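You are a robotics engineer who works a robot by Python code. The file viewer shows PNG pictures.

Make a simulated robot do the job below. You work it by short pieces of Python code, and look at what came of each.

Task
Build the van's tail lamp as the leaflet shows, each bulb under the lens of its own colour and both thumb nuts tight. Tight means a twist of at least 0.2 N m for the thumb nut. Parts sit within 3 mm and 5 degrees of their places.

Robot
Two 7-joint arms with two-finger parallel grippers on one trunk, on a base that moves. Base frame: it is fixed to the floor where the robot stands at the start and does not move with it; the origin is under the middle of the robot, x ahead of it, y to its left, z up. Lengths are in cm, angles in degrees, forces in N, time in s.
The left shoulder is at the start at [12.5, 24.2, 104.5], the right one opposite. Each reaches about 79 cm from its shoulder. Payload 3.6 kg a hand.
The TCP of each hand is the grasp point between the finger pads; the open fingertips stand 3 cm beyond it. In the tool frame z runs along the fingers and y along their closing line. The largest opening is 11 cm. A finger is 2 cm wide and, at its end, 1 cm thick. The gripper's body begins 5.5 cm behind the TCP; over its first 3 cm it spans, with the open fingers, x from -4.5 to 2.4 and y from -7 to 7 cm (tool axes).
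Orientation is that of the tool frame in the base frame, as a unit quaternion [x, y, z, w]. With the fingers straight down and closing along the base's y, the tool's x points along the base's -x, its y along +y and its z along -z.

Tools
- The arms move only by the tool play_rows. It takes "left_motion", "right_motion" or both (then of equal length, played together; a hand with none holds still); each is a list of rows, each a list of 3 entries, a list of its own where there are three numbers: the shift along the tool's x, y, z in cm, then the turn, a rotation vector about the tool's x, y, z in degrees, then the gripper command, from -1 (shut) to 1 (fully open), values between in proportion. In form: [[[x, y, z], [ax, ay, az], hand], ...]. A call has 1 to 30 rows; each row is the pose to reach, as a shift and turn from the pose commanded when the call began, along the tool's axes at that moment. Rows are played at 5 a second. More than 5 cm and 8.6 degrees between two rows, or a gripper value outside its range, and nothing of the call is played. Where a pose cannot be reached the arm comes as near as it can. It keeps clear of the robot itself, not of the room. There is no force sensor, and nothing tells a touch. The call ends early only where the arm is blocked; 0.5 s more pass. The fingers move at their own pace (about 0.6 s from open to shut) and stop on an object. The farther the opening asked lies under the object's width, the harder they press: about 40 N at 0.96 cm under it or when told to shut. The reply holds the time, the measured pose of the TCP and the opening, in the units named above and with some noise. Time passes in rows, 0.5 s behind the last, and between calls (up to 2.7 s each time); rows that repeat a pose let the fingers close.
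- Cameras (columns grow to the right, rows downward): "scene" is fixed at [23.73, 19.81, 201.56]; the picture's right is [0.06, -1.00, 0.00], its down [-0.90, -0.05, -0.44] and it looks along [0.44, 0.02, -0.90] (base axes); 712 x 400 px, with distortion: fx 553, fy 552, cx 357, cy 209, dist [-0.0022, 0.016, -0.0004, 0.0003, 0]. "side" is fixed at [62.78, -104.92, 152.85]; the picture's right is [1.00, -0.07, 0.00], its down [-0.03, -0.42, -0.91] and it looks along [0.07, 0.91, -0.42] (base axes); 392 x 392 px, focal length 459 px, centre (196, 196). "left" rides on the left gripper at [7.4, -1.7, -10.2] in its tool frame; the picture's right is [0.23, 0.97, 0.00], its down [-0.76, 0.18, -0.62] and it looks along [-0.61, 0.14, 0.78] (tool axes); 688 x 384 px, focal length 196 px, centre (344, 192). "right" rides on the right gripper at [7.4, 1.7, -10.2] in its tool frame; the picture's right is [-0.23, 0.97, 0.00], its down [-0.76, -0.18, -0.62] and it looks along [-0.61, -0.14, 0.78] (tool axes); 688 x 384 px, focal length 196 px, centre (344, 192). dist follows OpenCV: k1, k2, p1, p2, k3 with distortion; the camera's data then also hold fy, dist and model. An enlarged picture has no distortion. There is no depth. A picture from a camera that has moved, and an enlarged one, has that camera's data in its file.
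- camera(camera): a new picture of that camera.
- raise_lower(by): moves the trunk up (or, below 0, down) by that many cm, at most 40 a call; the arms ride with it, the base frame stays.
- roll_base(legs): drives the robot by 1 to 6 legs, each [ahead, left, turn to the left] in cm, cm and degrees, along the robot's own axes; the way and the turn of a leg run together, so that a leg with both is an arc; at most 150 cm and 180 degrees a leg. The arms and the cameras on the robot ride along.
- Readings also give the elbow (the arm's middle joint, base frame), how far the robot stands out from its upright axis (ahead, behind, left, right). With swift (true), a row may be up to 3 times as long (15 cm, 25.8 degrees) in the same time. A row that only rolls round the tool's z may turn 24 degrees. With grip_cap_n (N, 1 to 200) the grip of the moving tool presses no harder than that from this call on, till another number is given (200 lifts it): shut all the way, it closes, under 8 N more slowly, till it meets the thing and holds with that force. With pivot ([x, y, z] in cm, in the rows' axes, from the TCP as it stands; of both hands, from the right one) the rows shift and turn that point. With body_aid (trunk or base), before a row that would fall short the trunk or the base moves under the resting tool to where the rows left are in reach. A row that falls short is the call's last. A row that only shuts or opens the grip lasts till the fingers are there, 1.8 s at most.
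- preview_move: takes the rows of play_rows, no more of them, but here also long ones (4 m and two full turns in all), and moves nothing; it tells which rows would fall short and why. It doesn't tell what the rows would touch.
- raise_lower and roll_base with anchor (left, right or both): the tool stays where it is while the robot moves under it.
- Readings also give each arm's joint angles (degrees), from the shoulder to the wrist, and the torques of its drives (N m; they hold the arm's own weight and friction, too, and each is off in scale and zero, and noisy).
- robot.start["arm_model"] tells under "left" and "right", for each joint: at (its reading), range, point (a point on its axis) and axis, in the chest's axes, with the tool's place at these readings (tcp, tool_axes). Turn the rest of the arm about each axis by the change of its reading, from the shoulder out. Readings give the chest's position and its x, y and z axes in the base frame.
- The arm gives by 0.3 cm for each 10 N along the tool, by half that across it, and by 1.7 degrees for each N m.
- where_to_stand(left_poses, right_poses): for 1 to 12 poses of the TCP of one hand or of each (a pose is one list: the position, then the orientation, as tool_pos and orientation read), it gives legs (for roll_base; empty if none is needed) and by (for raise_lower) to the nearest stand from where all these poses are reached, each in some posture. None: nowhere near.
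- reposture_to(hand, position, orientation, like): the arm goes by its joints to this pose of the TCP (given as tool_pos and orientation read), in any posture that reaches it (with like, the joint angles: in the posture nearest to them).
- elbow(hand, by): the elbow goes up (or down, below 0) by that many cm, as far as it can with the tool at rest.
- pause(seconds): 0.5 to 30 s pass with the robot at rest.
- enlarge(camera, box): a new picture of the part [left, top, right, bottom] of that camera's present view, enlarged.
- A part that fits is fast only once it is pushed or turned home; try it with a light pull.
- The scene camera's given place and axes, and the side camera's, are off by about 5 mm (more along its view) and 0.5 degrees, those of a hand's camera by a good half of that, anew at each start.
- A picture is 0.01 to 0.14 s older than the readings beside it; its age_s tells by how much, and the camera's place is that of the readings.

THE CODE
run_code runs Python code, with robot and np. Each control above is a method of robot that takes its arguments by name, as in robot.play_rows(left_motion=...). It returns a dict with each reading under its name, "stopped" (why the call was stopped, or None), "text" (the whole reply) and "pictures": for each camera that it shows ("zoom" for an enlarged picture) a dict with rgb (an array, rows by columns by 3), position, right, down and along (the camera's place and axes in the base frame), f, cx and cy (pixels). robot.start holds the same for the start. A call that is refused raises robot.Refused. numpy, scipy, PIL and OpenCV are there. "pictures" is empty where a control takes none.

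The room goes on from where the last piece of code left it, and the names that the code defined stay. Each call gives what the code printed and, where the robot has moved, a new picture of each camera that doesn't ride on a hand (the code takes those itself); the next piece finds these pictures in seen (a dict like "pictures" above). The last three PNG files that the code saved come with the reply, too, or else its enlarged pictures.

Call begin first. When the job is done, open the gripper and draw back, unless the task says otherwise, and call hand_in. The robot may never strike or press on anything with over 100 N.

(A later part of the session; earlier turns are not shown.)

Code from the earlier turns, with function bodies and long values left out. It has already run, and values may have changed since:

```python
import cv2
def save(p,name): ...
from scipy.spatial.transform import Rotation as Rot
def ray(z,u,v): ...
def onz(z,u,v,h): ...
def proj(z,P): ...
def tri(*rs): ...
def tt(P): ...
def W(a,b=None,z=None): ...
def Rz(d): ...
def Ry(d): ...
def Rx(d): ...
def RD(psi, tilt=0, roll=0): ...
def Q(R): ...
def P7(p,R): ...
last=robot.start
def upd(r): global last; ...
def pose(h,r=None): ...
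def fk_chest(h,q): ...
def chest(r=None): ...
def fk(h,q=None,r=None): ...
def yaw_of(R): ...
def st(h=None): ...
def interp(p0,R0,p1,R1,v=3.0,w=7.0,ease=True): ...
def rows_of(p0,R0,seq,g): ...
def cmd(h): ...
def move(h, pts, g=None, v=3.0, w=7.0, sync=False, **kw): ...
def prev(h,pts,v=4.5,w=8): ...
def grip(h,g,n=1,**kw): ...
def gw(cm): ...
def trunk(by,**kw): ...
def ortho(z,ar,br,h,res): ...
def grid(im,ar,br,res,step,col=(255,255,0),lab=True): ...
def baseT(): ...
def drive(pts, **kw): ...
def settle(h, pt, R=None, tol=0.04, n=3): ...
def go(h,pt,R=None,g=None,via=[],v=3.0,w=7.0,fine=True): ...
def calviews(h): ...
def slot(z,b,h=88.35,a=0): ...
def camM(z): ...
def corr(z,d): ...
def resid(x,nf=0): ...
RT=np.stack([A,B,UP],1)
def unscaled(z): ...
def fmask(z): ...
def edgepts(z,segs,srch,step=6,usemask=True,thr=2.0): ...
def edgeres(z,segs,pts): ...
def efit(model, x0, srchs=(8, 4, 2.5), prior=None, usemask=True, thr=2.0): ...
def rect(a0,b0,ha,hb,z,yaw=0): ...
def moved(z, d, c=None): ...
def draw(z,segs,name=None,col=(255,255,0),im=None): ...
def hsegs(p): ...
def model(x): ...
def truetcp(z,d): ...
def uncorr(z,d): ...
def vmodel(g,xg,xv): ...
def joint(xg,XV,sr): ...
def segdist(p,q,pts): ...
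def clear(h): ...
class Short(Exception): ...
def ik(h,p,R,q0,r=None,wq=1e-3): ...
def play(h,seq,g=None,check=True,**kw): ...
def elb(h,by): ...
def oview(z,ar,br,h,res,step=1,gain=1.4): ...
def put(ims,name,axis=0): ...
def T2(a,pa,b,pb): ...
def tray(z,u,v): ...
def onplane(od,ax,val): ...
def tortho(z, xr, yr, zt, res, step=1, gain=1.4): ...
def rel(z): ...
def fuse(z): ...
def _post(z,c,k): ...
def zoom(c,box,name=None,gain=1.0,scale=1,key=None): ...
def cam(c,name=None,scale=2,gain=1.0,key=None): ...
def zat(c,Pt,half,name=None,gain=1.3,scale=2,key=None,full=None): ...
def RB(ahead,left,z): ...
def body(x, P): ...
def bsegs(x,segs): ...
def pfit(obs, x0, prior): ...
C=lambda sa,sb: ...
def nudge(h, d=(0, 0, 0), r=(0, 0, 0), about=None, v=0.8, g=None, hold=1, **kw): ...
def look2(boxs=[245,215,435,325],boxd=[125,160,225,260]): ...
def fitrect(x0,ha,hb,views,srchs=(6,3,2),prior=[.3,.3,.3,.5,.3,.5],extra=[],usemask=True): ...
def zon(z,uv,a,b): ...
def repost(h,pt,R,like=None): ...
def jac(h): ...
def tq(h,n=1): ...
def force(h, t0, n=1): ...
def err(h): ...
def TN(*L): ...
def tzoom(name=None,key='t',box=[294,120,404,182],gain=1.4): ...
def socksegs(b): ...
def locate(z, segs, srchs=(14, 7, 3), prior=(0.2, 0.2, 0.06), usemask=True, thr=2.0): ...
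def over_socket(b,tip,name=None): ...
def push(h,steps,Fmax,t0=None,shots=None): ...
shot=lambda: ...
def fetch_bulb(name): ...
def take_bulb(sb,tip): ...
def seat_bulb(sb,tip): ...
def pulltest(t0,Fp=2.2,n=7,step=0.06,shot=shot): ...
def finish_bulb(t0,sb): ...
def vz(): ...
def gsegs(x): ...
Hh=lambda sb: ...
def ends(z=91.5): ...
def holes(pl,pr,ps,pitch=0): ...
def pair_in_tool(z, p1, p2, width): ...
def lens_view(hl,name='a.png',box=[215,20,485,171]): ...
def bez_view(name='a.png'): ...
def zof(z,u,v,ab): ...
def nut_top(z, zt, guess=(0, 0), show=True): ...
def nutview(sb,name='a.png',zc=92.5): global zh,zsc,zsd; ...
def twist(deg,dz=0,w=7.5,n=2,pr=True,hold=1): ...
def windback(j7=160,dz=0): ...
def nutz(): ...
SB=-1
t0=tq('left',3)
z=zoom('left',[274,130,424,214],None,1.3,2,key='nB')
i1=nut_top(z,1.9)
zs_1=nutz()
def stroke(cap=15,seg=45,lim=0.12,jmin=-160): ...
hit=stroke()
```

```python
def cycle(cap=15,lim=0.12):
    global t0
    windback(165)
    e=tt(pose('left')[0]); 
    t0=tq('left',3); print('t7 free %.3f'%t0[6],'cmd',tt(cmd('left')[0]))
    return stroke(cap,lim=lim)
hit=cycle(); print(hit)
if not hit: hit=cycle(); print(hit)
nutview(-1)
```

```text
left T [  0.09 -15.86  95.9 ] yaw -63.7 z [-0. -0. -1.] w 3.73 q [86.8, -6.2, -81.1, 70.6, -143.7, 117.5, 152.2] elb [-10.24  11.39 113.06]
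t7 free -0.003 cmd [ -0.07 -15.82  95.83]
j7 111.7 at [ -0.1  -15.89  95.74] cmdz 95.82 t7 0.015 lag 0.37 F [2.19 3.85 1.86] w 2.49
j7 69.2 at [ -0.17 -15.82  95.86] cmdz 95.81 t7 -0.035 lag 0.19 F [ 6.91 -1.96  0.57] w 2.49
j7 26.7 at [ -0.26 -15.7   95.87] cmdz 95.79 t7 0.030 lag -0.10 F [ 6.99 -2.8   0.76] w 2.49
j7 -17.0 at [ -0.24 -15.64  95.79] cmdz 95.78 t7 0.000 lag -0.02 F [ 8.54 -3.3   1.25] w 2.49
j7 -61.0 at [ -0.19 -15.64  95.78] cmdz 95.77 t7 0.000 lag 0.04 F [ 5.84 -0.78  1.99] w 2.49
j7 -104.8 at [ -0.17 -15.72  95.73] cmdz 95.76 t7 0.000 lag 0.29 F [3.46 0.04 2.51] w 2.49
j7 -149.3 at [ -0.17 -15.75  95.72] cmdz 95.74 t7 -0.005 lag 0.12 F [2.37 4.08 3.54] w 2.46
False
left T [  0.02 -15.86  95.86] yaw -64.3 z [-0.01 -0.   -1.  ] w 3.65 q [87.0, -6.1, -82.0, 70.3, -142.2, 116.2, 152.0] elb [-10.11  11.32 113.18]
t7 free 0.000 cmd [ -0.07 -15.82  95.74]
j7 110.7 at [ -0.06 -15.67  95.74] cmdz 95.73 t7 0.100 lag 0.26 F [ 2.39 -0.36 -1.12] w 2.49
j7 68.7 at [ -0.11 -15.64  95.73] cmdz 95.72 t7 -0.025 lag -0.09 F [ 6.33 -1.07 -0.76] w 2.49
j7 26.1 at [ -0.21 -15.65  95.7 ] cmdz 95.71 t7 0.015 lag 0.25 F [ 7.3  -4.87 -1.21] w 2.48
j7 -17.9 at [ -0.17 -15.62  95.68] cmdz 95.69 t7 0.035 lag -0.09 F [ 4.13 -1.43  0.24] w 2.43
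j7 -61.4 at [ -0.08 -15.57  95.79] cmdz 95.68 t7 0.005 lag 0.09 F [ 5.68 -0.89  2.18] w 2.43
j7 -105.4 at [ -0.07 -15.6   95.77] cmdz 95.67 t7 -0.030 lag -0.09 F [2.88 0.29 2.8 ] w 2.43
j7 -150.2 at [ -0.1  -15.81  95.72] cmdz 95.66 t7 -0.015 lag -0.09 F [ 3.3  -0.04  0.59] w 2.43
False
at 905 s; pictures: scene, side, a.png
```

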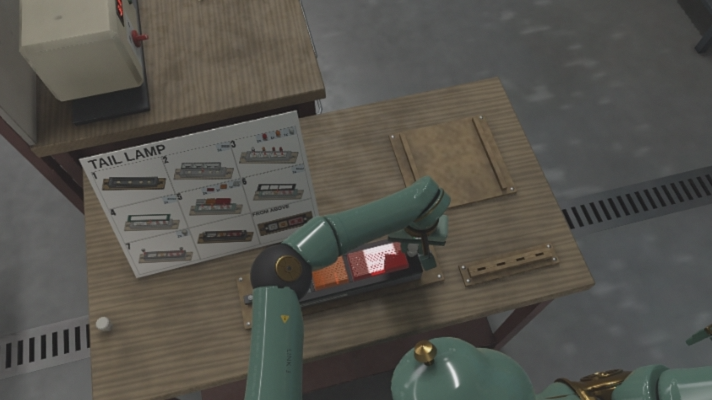

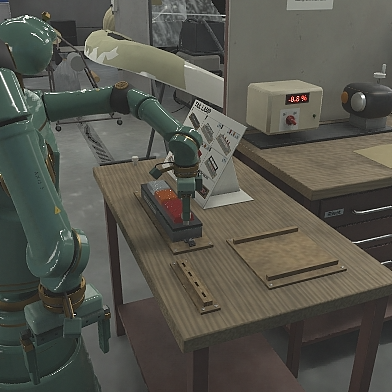

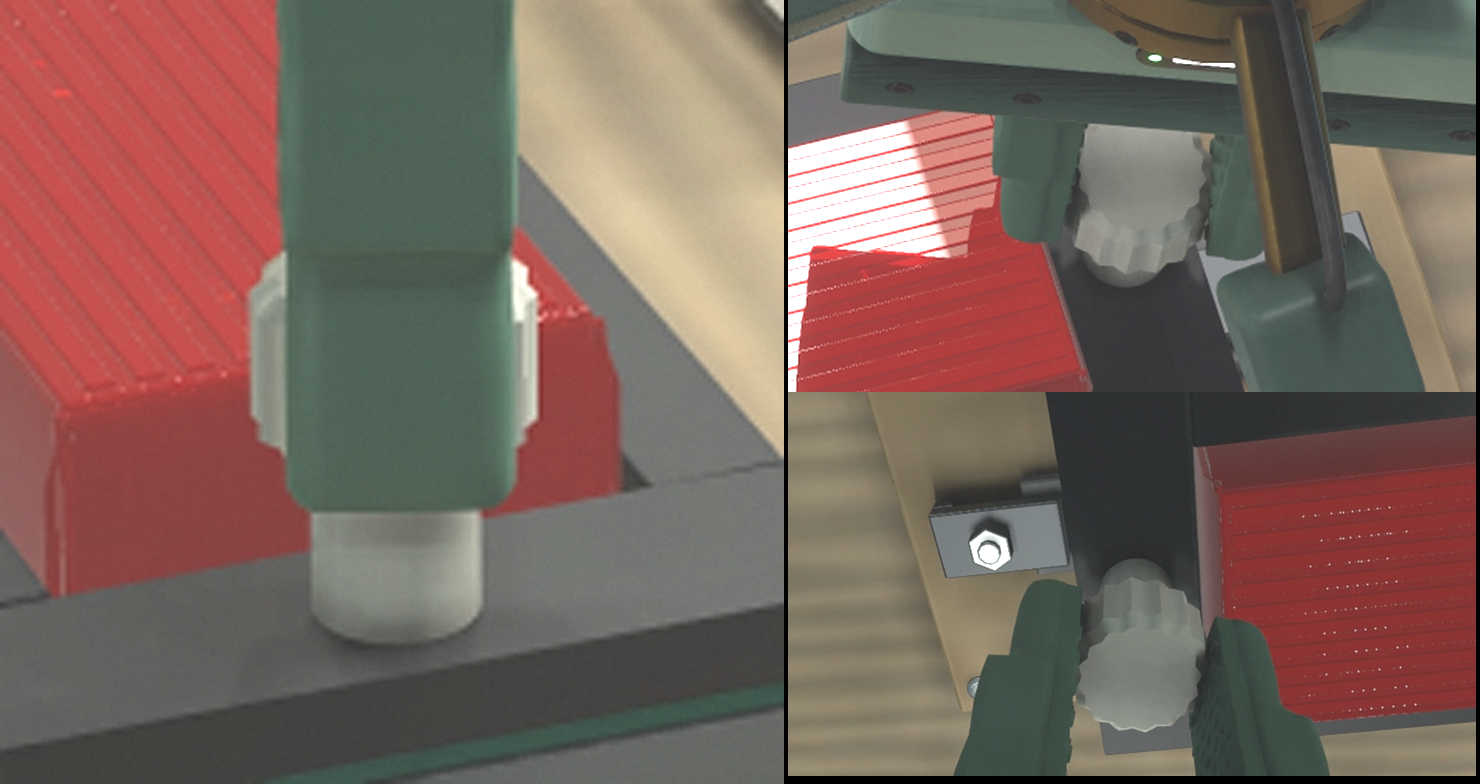

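```python
windback(165); t0=tq('left',4); print('t7 free %.3f'%t0[6])
grip('left',-1,5,grip_cap_n=15)
def knurl():
    z=zoom('left',[310,135,385,200],None,1.5,1,key='kn'); return tortho(z,(-1.7,2.2),(-1.6,1.6),1.9,0.012,5,1.5)
ims=[knurl()]
for i in range(14):
    ok,t7=twist(22,-0.005,n=3); ims.append(knurl())
    if not ok or t7-t0[6]<-0.1: break
put(ims[-6:],'a.png',1)
```

```text
left T [ -0.12 -15.89  95.82] yaw -64.3 z [-0.  0. -1.] w 3.64 q [87.3, -6.3, -82.3, 70.4, -142.0, 116.3, 152.3] elb [-10.03  11.43 113.17]
t7 free 0.003
j7 132.0 at [ -0.1  -15.78  95.71] cmdz 95.65 t7 0.037 lag 0.18 F [ 1.96 -0.64 -1.21] w 2.49
j7 112.1 at [ -0.15 -15.84  95.78] cmdz 95.65 t7 0.020 lag 0.27 F [ 2.72  0.07 -0.74] w 2.49
j7 91.5 at [ -0.17 -15.81  95.77] cmdz 95.64 t7 -0.017 lag -0.01 F [ 5.22  2.41 -0.69] w 2.49
j7 70.8 at [ -0.18 -15.79  95.77] cmdz 95.64 t7 0.003 lag 0.07 F [ 6.05 -0.71  0.34] w 2.49
j7 49.5 at [ -0.23 -15.63  95.75] cmdz 95.63 t7 0.007 lag -0.11 F [ 6.45 -0.19 -1.12] w 2.49
j7 29.1 at [ -0.23 -15.6   95.74] cmdz 95.63 t7 -0.030 lag 0.32 F [ 6.83 -3.49 -1.82] w 2.49
j7 7.8 at [ -0.21 -15.58  95.74] cmdz 95.62 t7 -0.047 lag 0.08 F [ 4.75 -1.95  0.44] w 2.49
j7 -13.2 at [ -0.13 -15.6   95.68] cmdz 95.62 t7 -0.067 lag 0.58 F [ 5.19 -1.83  0.78] w 2.49
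j7 -35.2 at [ -0.1  -15.6   95.68] cmdz 95.61 t7 -0.053 lag 0.15 F [ 5.06 -4.37  0.09] w 2.5
j7 -56.2 at [ -0.1  -15.61  95.67] cmdz 95.61 t7 -0.080 lag 0.15 F [ 2.64 -0.31  1.98] w 2.5
j7 -78.4 at [ -0.22 -15.75  95.65] cmdz 95.60 t7 -0.050 lag 0.18 F [7.58 0.56 1.99] w 2.46
j7 -99.7 at [ -0.26 -15.81  95.75] cmdz 95.60 t7 -0.053 lag 0.33 F [8.28 0.2  2.29] w 2.43
j7 -121.5 at [ -0.29 -15.75  95.74] cmdz 95.59 t7 -0.120 lag 0.33 F [10.98 -2.14 -0.48] w 2.43
at 940 s; pictures: scene, side, a.png
```

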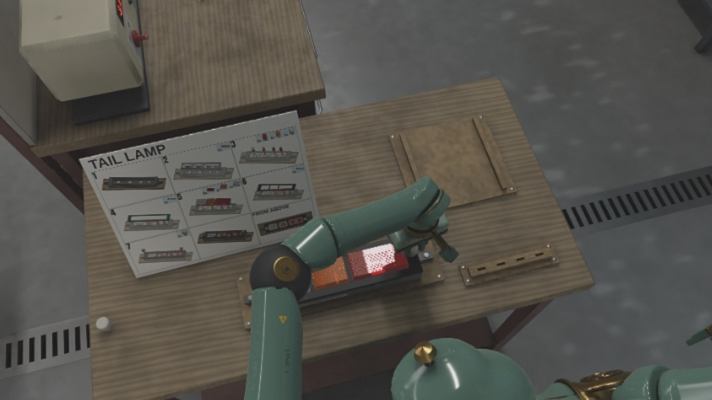

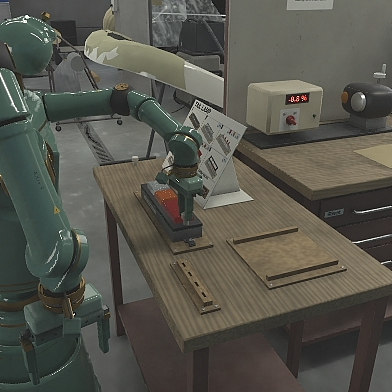

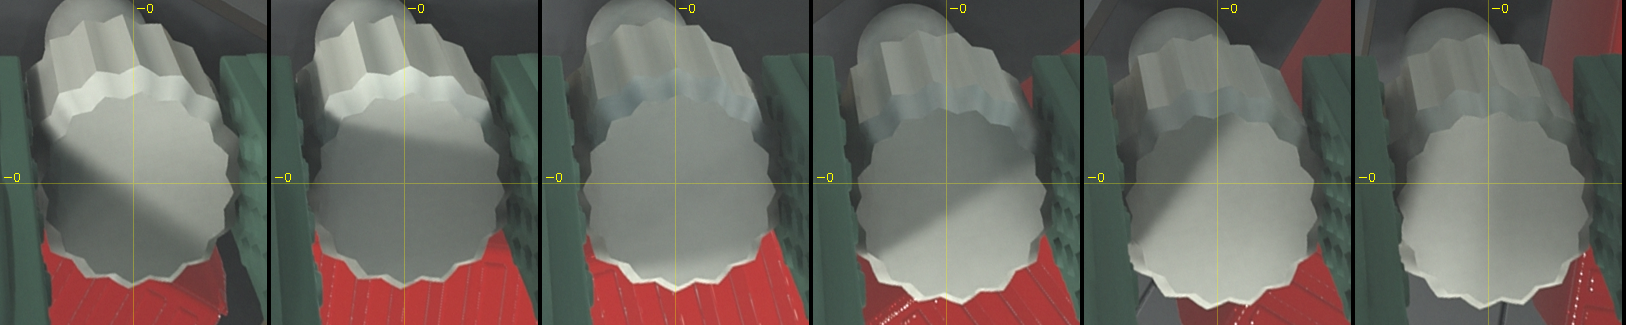

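```python
windback(120); nudge('left',(0,0.03,0.05),v=0.2); t0=tq('left',6); print('t7 free %.3f'%t0[6], tt(cmd('left')[0]), tt(pose('left')[0]))
k0=knurl()
grip('left',-1,6,grip_cap_n=40); print('gripped t7 %.3f'%tq('left',4)[6],last['left_gripper_width'])
ims=[k0,knurl()]
for i in range(4):
    ok,t7=twist(8,0,w=4,n=4); ims.append(knurl())
    if not ok or t7-t0[6]<-0.3: break
put(ims[-6:],'a.png',1)
```

```text
left T [ -0.08 -15.7   95.82] yaw -109.2 z [-0.01 -0.   -1.  ] w 3.74 q [92.0, -5.7, -88.6, 70.5, -131.6, 109.2, 112.1] elb [ -9.38  11.66 115.46]
t7 free 0.020 [ -0.07 -15.79  95.64] [ -0.1  -15.72  95.8 ]
gripped t7 0.048 2.4
j7 104.5 at [ -0.1  -15.8   95.86] cmdz 95.64 t7 -0.130 lag 0.38 F [2.47 1.75 0.91] w 2.4
j7 97.2 at [ -0.11 -15.79  95.86] cmdz 95.64 t7 -0.120 lag 0.47 F [2.33 2.41 1.36] w 2.4
j7 89.5 at [ -0.12 -15.78  95.86] cmdz 95.64 t7 -0.140 lag 0.11 F [5.86 0.73 0.75] w 2.4
j7 81.9 at [ -0.13 -15.78  95.86] cmdz 95.64 t7 -0.130 lag 0.25 F [ 5.32 -1.87 -1.49] w 2.4
at 960 s; pictures: scene, side, a.png
```

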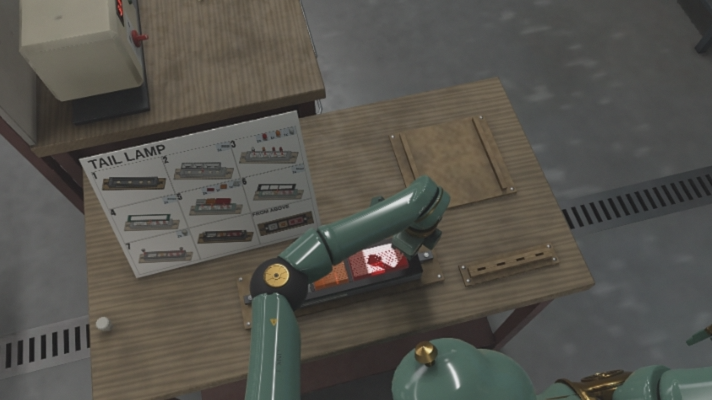

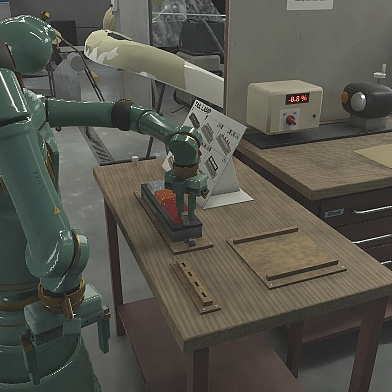

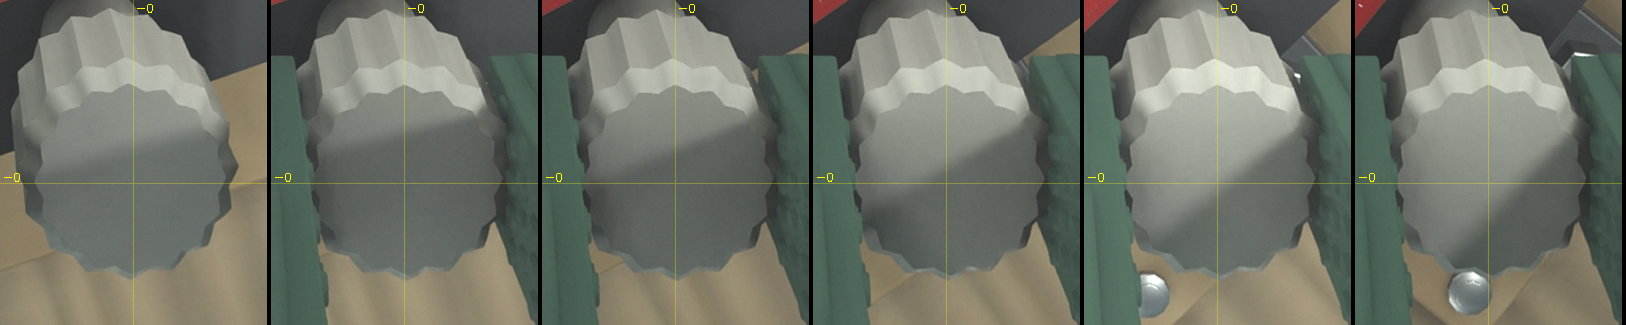

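```python
ims=[knurl()]; log=[]
for i in range(14):
    ok,t7=twist(15,-0.002,w=4,n=4); ims.append(knurl()); log.append(t7)
    if not ok or t7<-0.3: break
put(ims[-6:],'a.png',1)
```

```text
j7 67.9 at [ -0.27 -15.81  95.73] cmdz 95.64 t7 -0.153 lag 0.42 F [ 5.45 -2.5  -1.71] w 2.4
j7 52.9 at [ -0.29 -15.78  95.73] cmdz 95.64 t7 -0.143 lag 0.22 F [ 5.47 -2.21 -1.87] w 2.4
j7 38.7 at [ -0.28 -15.76  95.72] cmdz 95.63 t7 -0.195 lag 0.22 F [ 6.3  -5.3  -2.62] w 2.4
j7 24.4 at [ -0.19 -15.79  95.77] cmdz 95.63 t7 -0.158 lag 0.30 F [ 6.3  -5.25 -2.47] w 2.4
j7 10.0 at [ -0.19 -15.76  95.77] cmdz 95.63 t7 -0.255 lag 0.44 F [ 7.04 -5.37 -0.38] w 2.4
j7 -3.9 at [ -0.16 -15.83  95.71] cmdz 95.63 t7 -0.297 lag 0.85 F [0.27 0.15 0.69] w 2.43
j7 -18.2 at [ -0.12 -15.73  95.76] cmdz 95.63 t7 -0.393 lag 0.89 F [ 4.79 -1.62  0.53] w 2.39
at 979 s; pictures: scene, side, a.png
```

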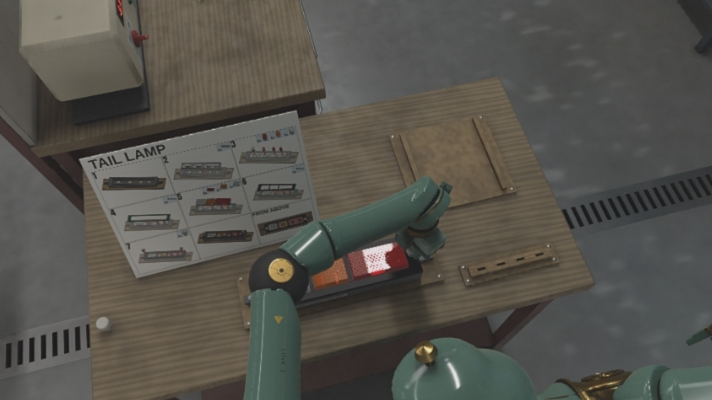

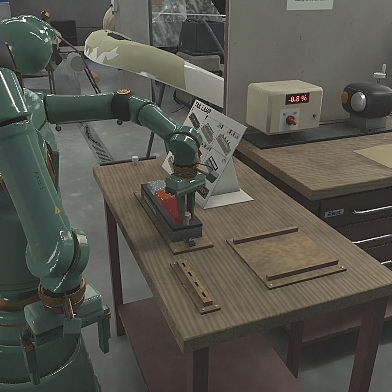

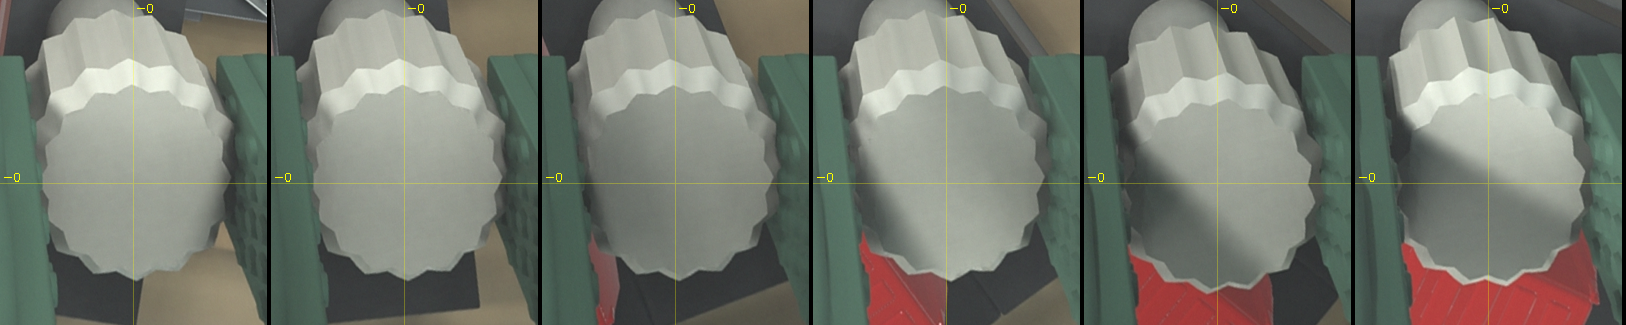

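```python
print('held t7 %.3f'%tq('left',6)[6])
grip('left',gw(4.2),4); print('free t7 %.3f'%tq('left',4)[6])
nudge('left',(0,0,5),v=1.0); st('left')
zsd=zat('side',(0,-15.75,91.5),16,None,1.6,2,key='vs')
go('left',(0,15,102),RD(100),v=3,fine=False)
zn2=zat('scene',(2.0,49.7,87.5),25,None,1.3,1,key='n2')
put([zsd['im'],zn2['im']],'a.png',1); st('left')
```

```text
held t7 -0.305
free t7 0.018
left T [  0.01 -15.65 100.9 ] yaw 113.8 z [ 0. -0. -1.] w 4.2 q [106.9, -6.0, -99.3, 71.2, -109.3, 100.1, -21.2] elb [-10.06  11.61 122.82]
left T [  0.    14.9  102.33] yaw 100.1 z [-0. -0. -1.] w 4.2 q [115.6, 45.8, -106.9, 107.0, -110.1, 99.2, -51.6] elb [-17.13  38.03 124.73]
at 989 s; pictures: scene, side, a.png
```

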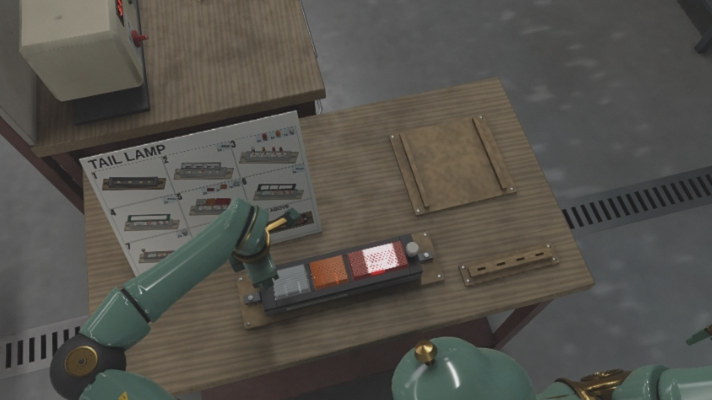

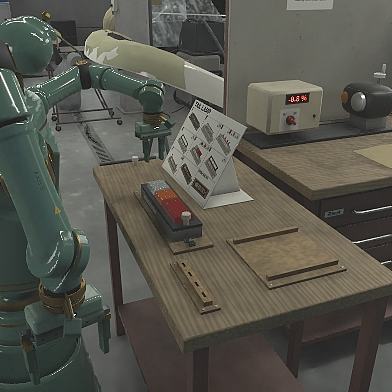

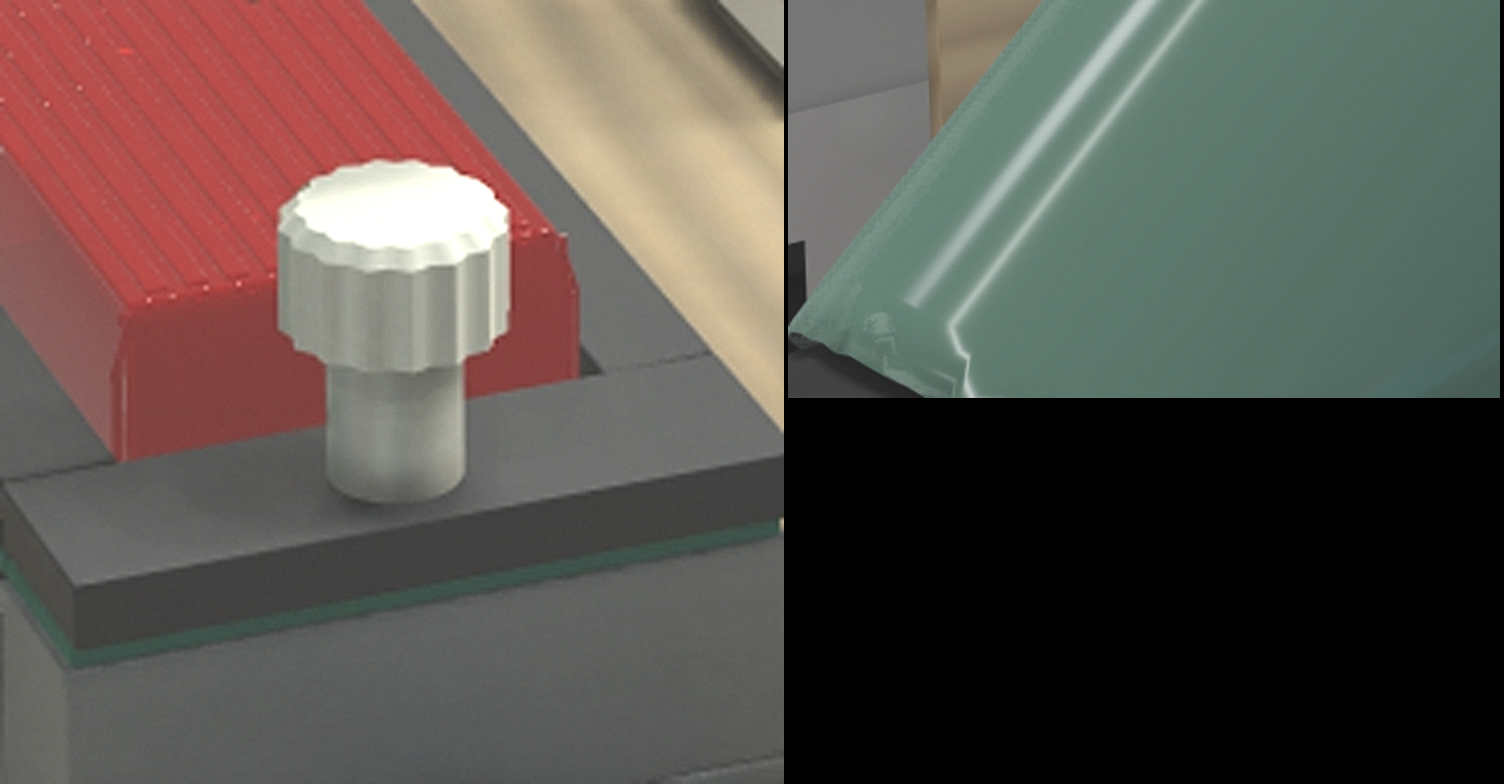

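```python
go('left',(1.9,49.85,101),RD(90),g=gw(4.5),v=3,fine=False)
go('left',(1.9,49.85,93.0),RD(90),v=1.5); st('left'); clear('left')
z=zoom('left',[274,115,424,199],None,1.3,2,key='nA')
put([cv2.resize(z['im'],None,fx=.72,fy=.72),nut_top(z,tt(z['tcp'][0])[2]-88.4)],'a.png',1); print(tt(z['tcp'][0]))
```

```text
left T [ 2.13 49.87 92.92] yaw 90.3 z [-0.  0. -1.] w 4.49 q [104.8, 66.7, -115.3, 65.0, -105.1, 88.0, -119.2] elb [-25.58  45.07 119.68]
left axis-to-leaflet: upper 49.8 fore 22.9 hand 14.1 wrist [  1.95  49.75 111.98] shoulder [-40.45  17.45 119.04]
[ 2.14 49.91 92.82]
at 995 s; pictures: scene, side, a.png
```

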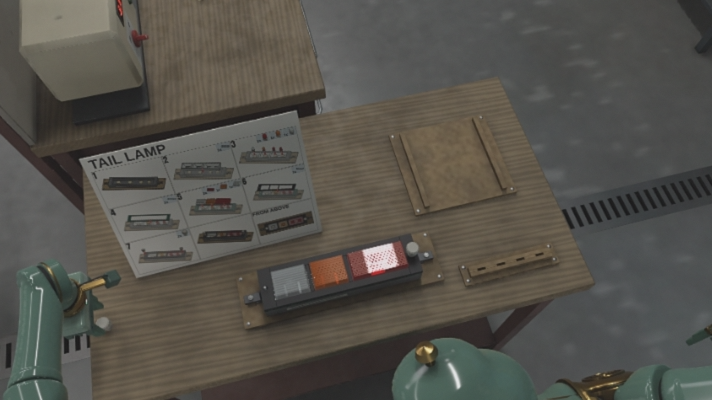

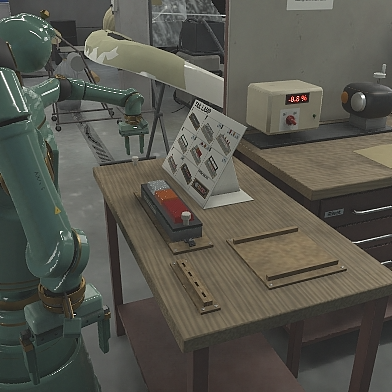

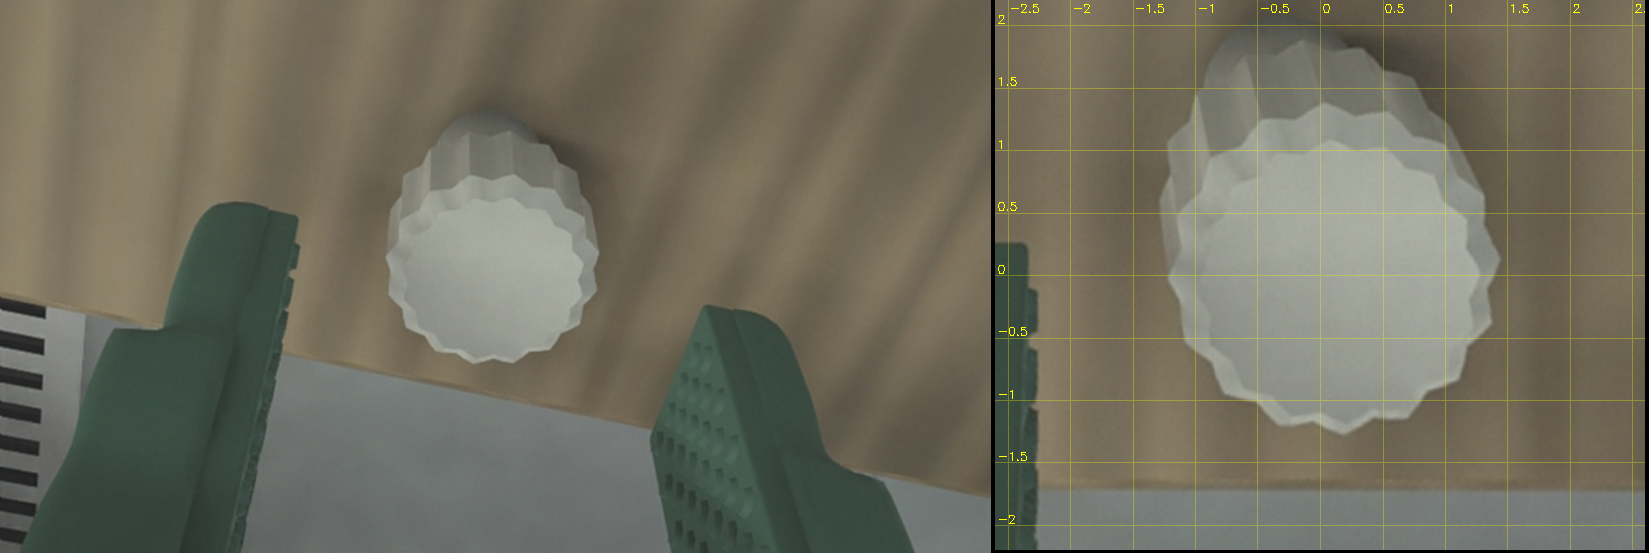

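```python
go('left',(1.97,49.93,90.3),RD(90),v=0.5); grip('left',gw(3.5),3,grip_cap_n=10); st('left')
z=zoom('left',[274,130,424,214],None,1.3,2,key='nB'); put([nut_top(z,tt(z['tcp'][0])[2]-88.4)],'a.png',1); print(tt(z['tcp'][0]))
```

```text
left T [ 1.88 49.97 90.39] yaw 89.6 z [ 0. -0. -1.] w 3.61 q [100.7, 66.3, -114.3, 64.0, -103.1, 83.6, -118.6] elb [-25.47  44.94 118.43]
[ 1.94 49.93 90.37]
at 999 s; pictures: scene, side, a.png
```

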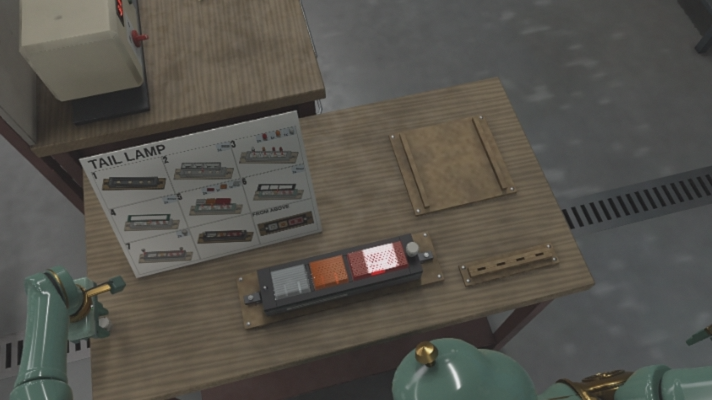

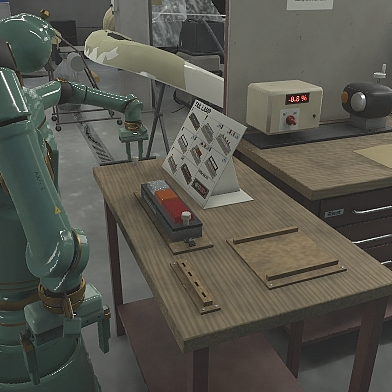

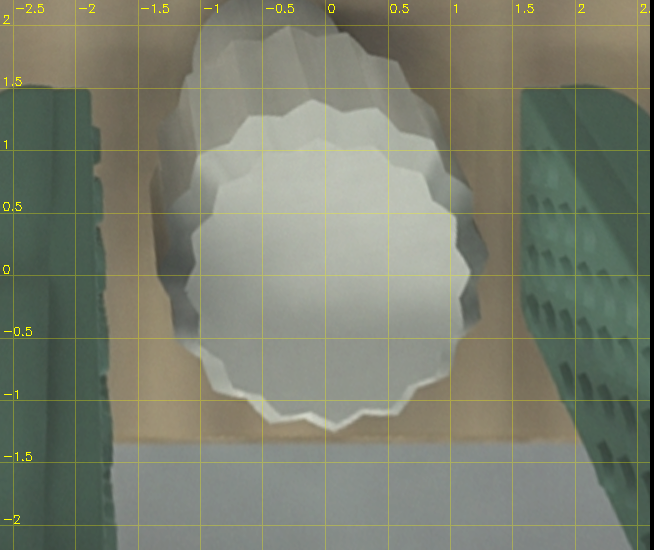

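```python
nudge('left',(0,0.03,0),v=0.2)
grip('left',-1,6,grip_cap_n=10); grip('left',-1,2,grip_cap_n=15); st('left')
nudge('left',(0,0,2),v=0.5)
z=zoom('left',[274,130,424,214],None,1.3,2,key='nC'); i1=nut_top(z,1.95)
go('left',(1.5,47,101),RD(90),v=2,fine=False)
go('left',(0,30,101),RD(180),v=2.5,fine=False)
go('left',(0,15.74,99.8),RD(270),via=[((0,15.74,101),RD(270))],v=2.0); st('left'); clear('left')
z1=zoom('left',[320,112,378,145],None,1.6,1,key='v1')
zsd=zat('side',(0,15.75,93.3),11,None,1.6,2,key='vs')
put([i1],'b.png',1); put([zsd['im'],z1['im']],'a.png',1)
```

```text
left T [ 1.98 49.9  90.48] yaw 89.7 z [ 0.    0.01 -1.  ] w 2.44 q [100.7, 66.0, -114.4, 64.0, -103.7, 83.7, -118.3] elb [-25.08  44.88 118.5 ]
left T [-0.15 15.8  99.86] yaw -89.7 z [-0.01 -0.   -1.  ] w 2.44 q [99.7, 48.5, -91.7, 107.2, -123.7, 108.5, 114.2] elb [-17.61  38.95 119.46]
left axis-to-leaflet: upper 42.7 fore 27.7 hand 18.3 wrist [  0.02  15.8  118.93] shoulder [-40.3   17.49 118.84]
at 1016 s; pictures: scene, side, b.png, a.png
```

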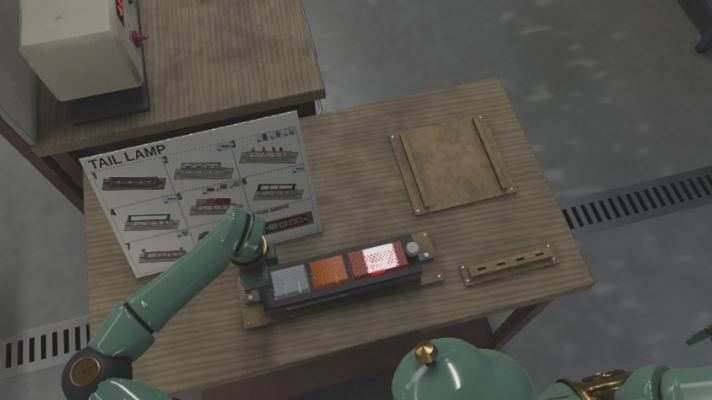

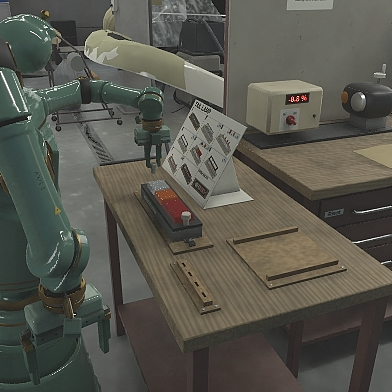

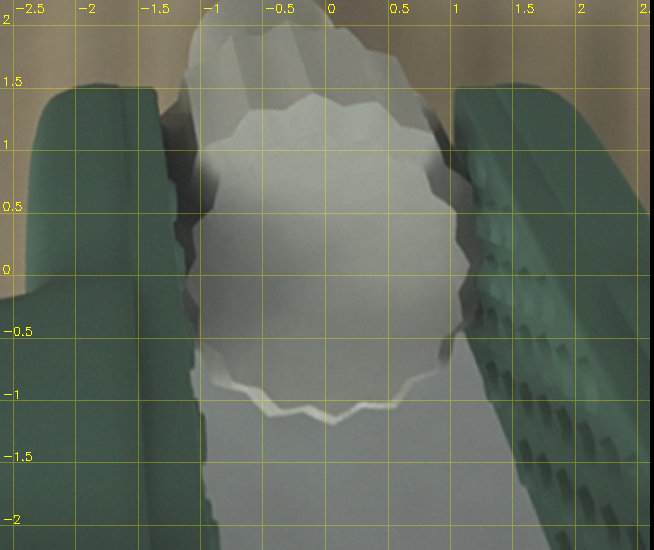

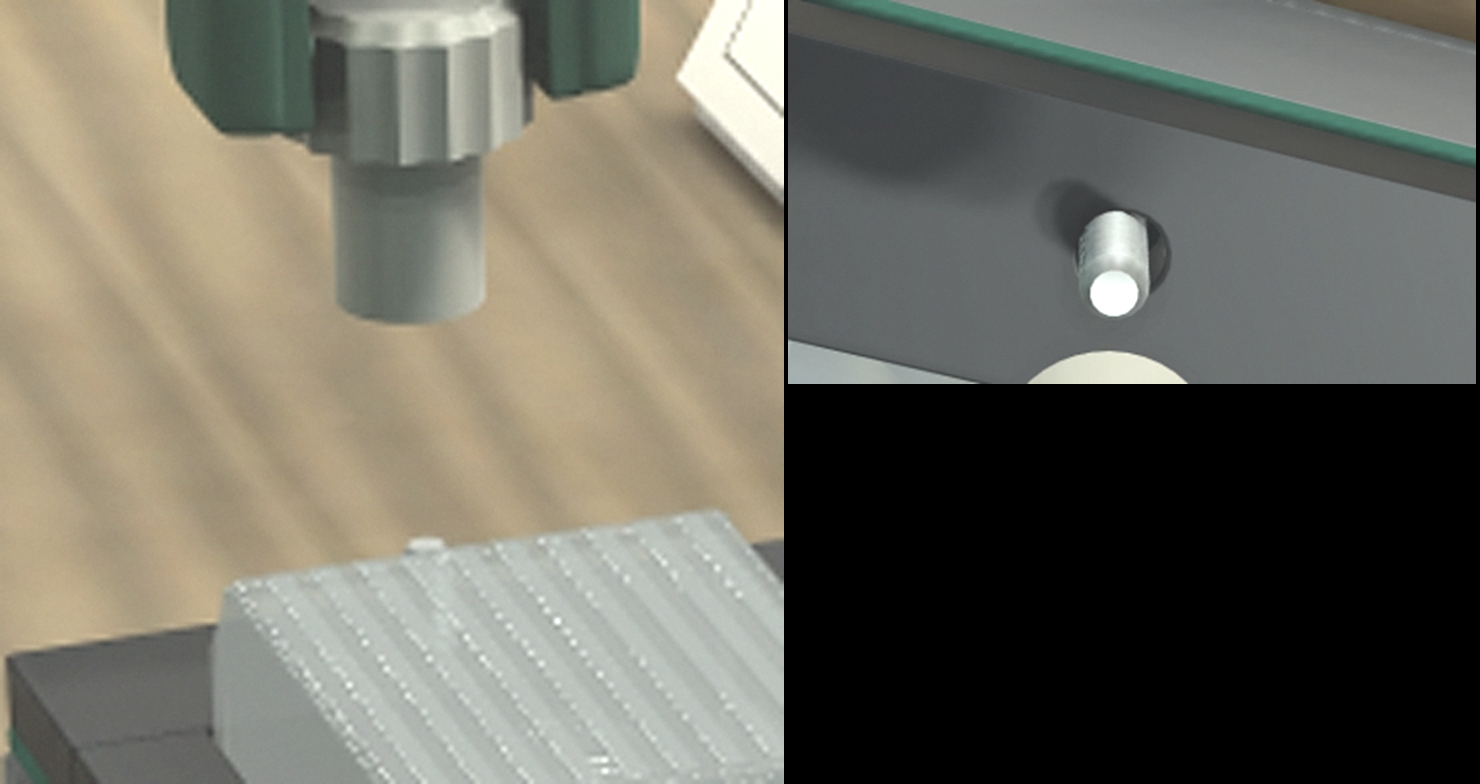

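```python
nb=zof(zsd,410,296,(0,15.75)); sp=zof(zsd,426,545,(0,15.75)); print('nut bottom',nb,'stud tip',sp)
p,Rm=z1['tcp']; print('tcp',tt(p),'axis',RT.T@Rm[:,2],'cmd',tt(cmd('left')[0]))
dz=nb[2]-sp[2]; print('gap',dz,'tcp - nut bottom',tt(p)[2]-nb[2])
for NB in (5.33,5.43):
    q=onplane(tray(z1,326,294),2,NB+dz); print(NB,'stud in tool',q,'table',tt(p+Rm@q))
```

```text
nut bottom [-0.06 15.77 94.4 ] stud tip [-0.01 15.75 91.54]
tcp [-0.07 15.81 99.87] axis [-0.01 -0.   -1.  ] cmd [-0.   15.74 99.8 ]
gap 2.866920739908906 tcp - nut bottom 5.463249514375917
5.33 stud in tool [0.09 0.07 8.2 ] table [-0.06 15.9  91.67]
5.43 stud in tool [0.04 0.08 8.3 ] table [-0.05 15.85 91.57]
at 1016 s; pictures: none, as the robot has not moved
```

```python
nudge('left',(0.04,0.05,-1.3),v=0.5,hold=2)
z1=zoom('left',[320,112,378,145],None,1.6,1,key='v1')
nudge('left',(0,0,-1.3),v=0.5,hold=2); st('left')
zsd=zat('side',(0,15.75,92.5),11,None,1.6,2,key='vs'); z2=zoom('left',[320,112,378,145],None,1.6,1,key='v2')
put([zsd['im'],np.vstack([z1['im'],z2['im']])],'a.png',1); print(tt(z1['tcp'][0]),tt(z2['tcp'][0]))
```

```text
left T [-0.17 15.89 97.11] yaw -89.8 z [-0. -0. -1.] w 2.44 q [98.5, 48.6, -94.4, 107.5, -123.6, 103.8, 116.6] elb [-17.42  39.17 118.63]
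[-0.09 15.76 98.52] [-0.11 15.82 97.14]
at 1019 s; pictures: scene, side, a.png
```

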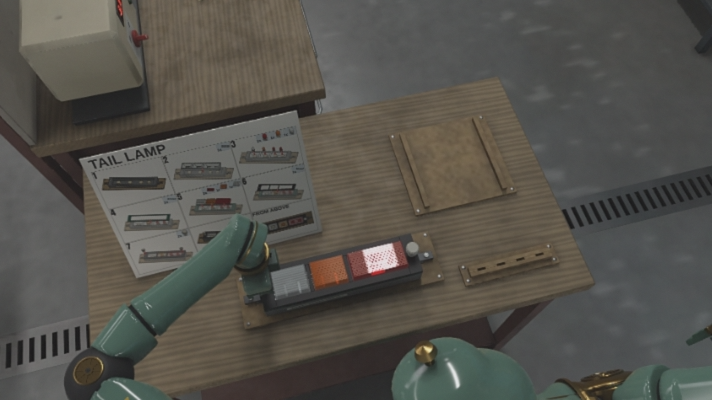

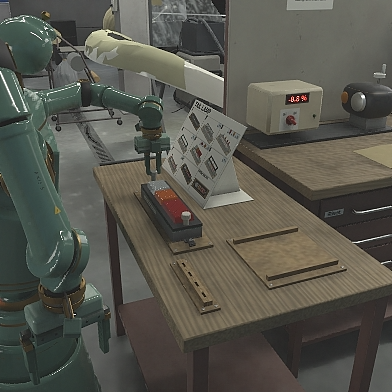

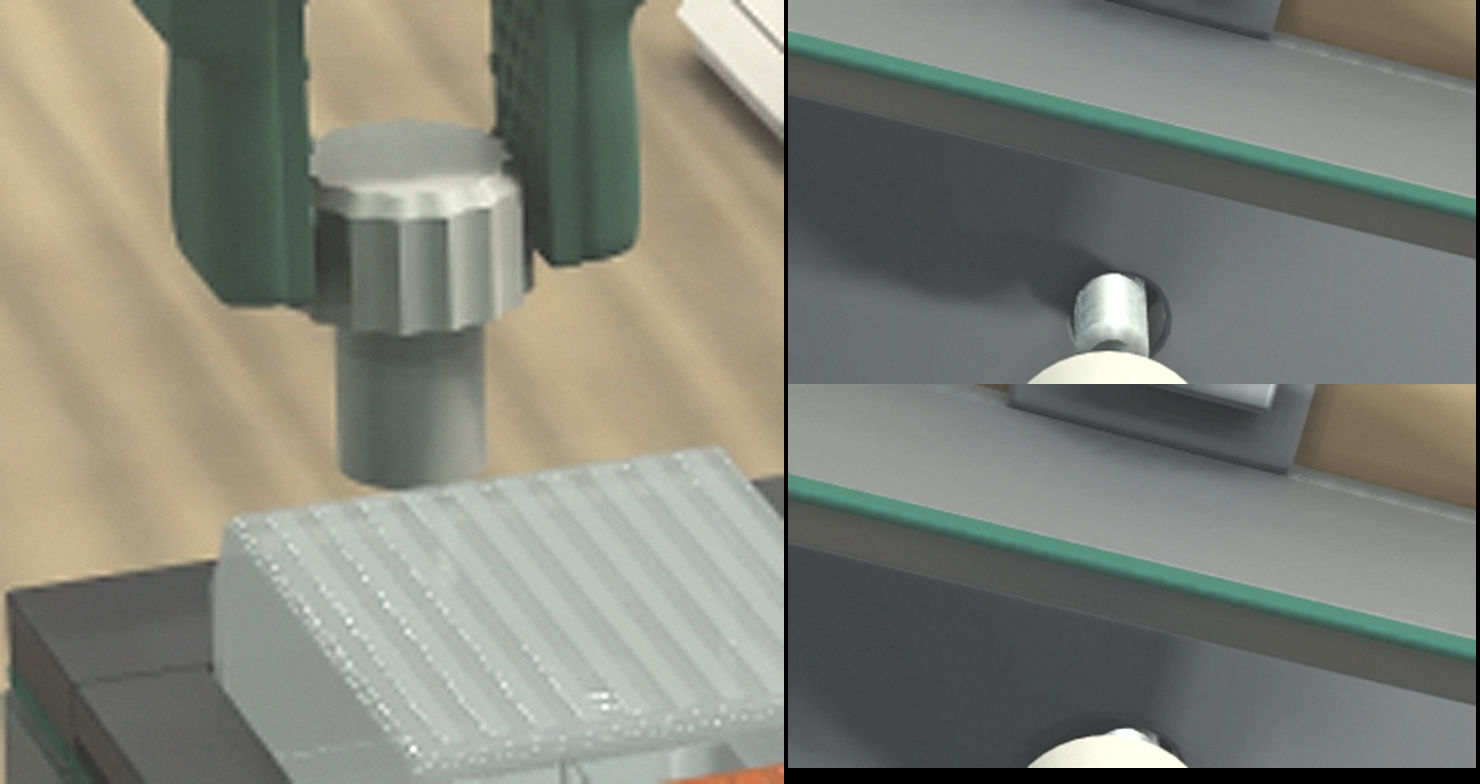

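```python
print(tt(onz(z1,326,273,90.4)),tt(onz(z2,338,345,90.4)))
nudge('left',(0.13,0,0.1),v=0.2,hold=2); st('left')
zsd=zat('side',(0,15.75,92.5),11,None,1.6,2,key='vs'); z2=zoom('left',[320,112,378,145],None,1.6,1,key='v2')
im=zsd['im'].copy(); c=np.round(proj(zsd,W(sp))).astype(int); cv2.line(im,(int(c[0]),int(c[1])-30),(int(c[0]),int(c[1])+30),(255,0,0),1); print(c)
put([im,z2['im']],'a.png',1)
```

```text
[-0.08 16.04 90.4 ] [-0.06 16.13 90.4 ]
left T [ 0.03 15.91 97.24] yaw -89.8 z [-0.01  0.   -1.  ] w 2.44 q [98.6, 48.3, -94.4, 107.1, -123.5, 104.0, 116.3] elb [-16.96  38.79 118.71]
[425 482]
at 1020 s; pictures: scene, side, a.png
```

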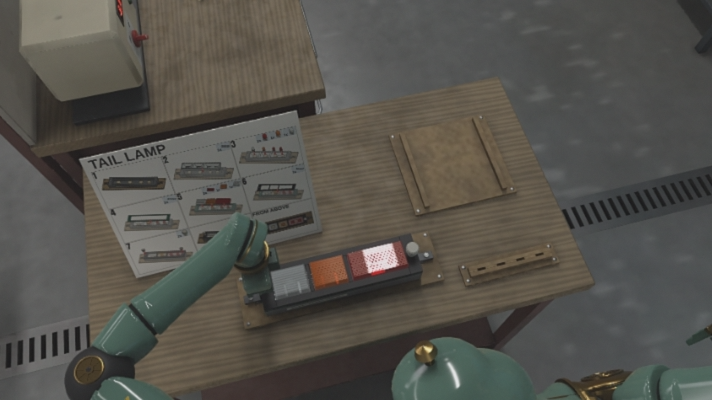

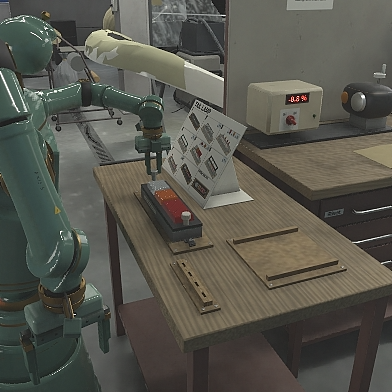

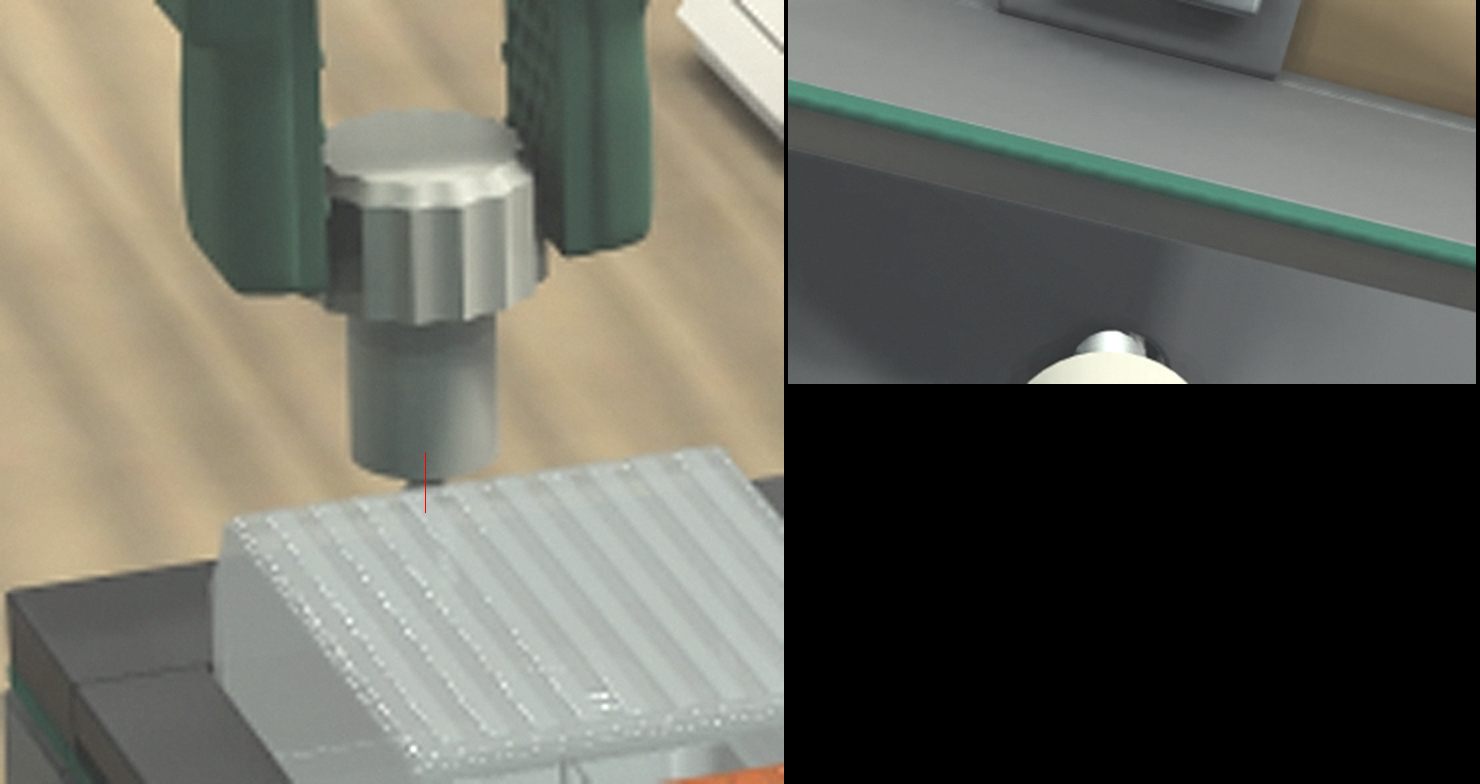

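```python
SB=1
t0,_=push('left',[0.2,0.15,0.12,0.12,0.12,0.12,0.12,0.12,0.12,0.12,0.12,0.12],2.5)
nutview(1)
```

```text
cmd 97.10 at [ 0.   15.81 97.13] lag [-0.17  0.02  0.03] F [-0.19 -0.13 -0.05] w 2.44
cmd 96.95 at [ 0.04 15.82 96.94] lag [-0.13  0.03 -0.01] F [-0.47  0.32  0.17] w 2.44
cmd 96.83 at [ 0.16 15.84 96.85] lag [-0.01  0.05  0.02] F [-0.51  0.39  0.01] w 2.44
cmd 96.71 at [ 0.12 15.88 96.73] lag [-0.05  0.09  0.02] F [ 1.14  0.16 -0.14] w 2.44
cmd 96.59 at [ 0.1  15.79 96.64] lag [-0.07 -0.    0.05] F [ 0.35  0.02 -0.04] w 2.44
cmd 96.47 at [ 0.06 15.85 96.66] lag [-0.11  0.06  0.19] F [-0.22 -0.09 -0.96] w 2.44
cmd 96.35 at [ 0.01 15.72 96.46] lag [-0.16 -0.07  0.11] F [ 1.32 -0.2  -0.27] w 2.44
cmd 96.23 at [-0.   15.92 96.33] lag [-0.17  0.13  0.1 ] F [ 2.6  -2.47 -2.01] w 2.44
cmd 96.11 at [ 0.   15.93 96.32] lag [-0.17  0.14  0.21] F [ 3.9  -2.38 -3.4 ] w 2.44
at 1034 s; pictures: scene, side, a.png
```

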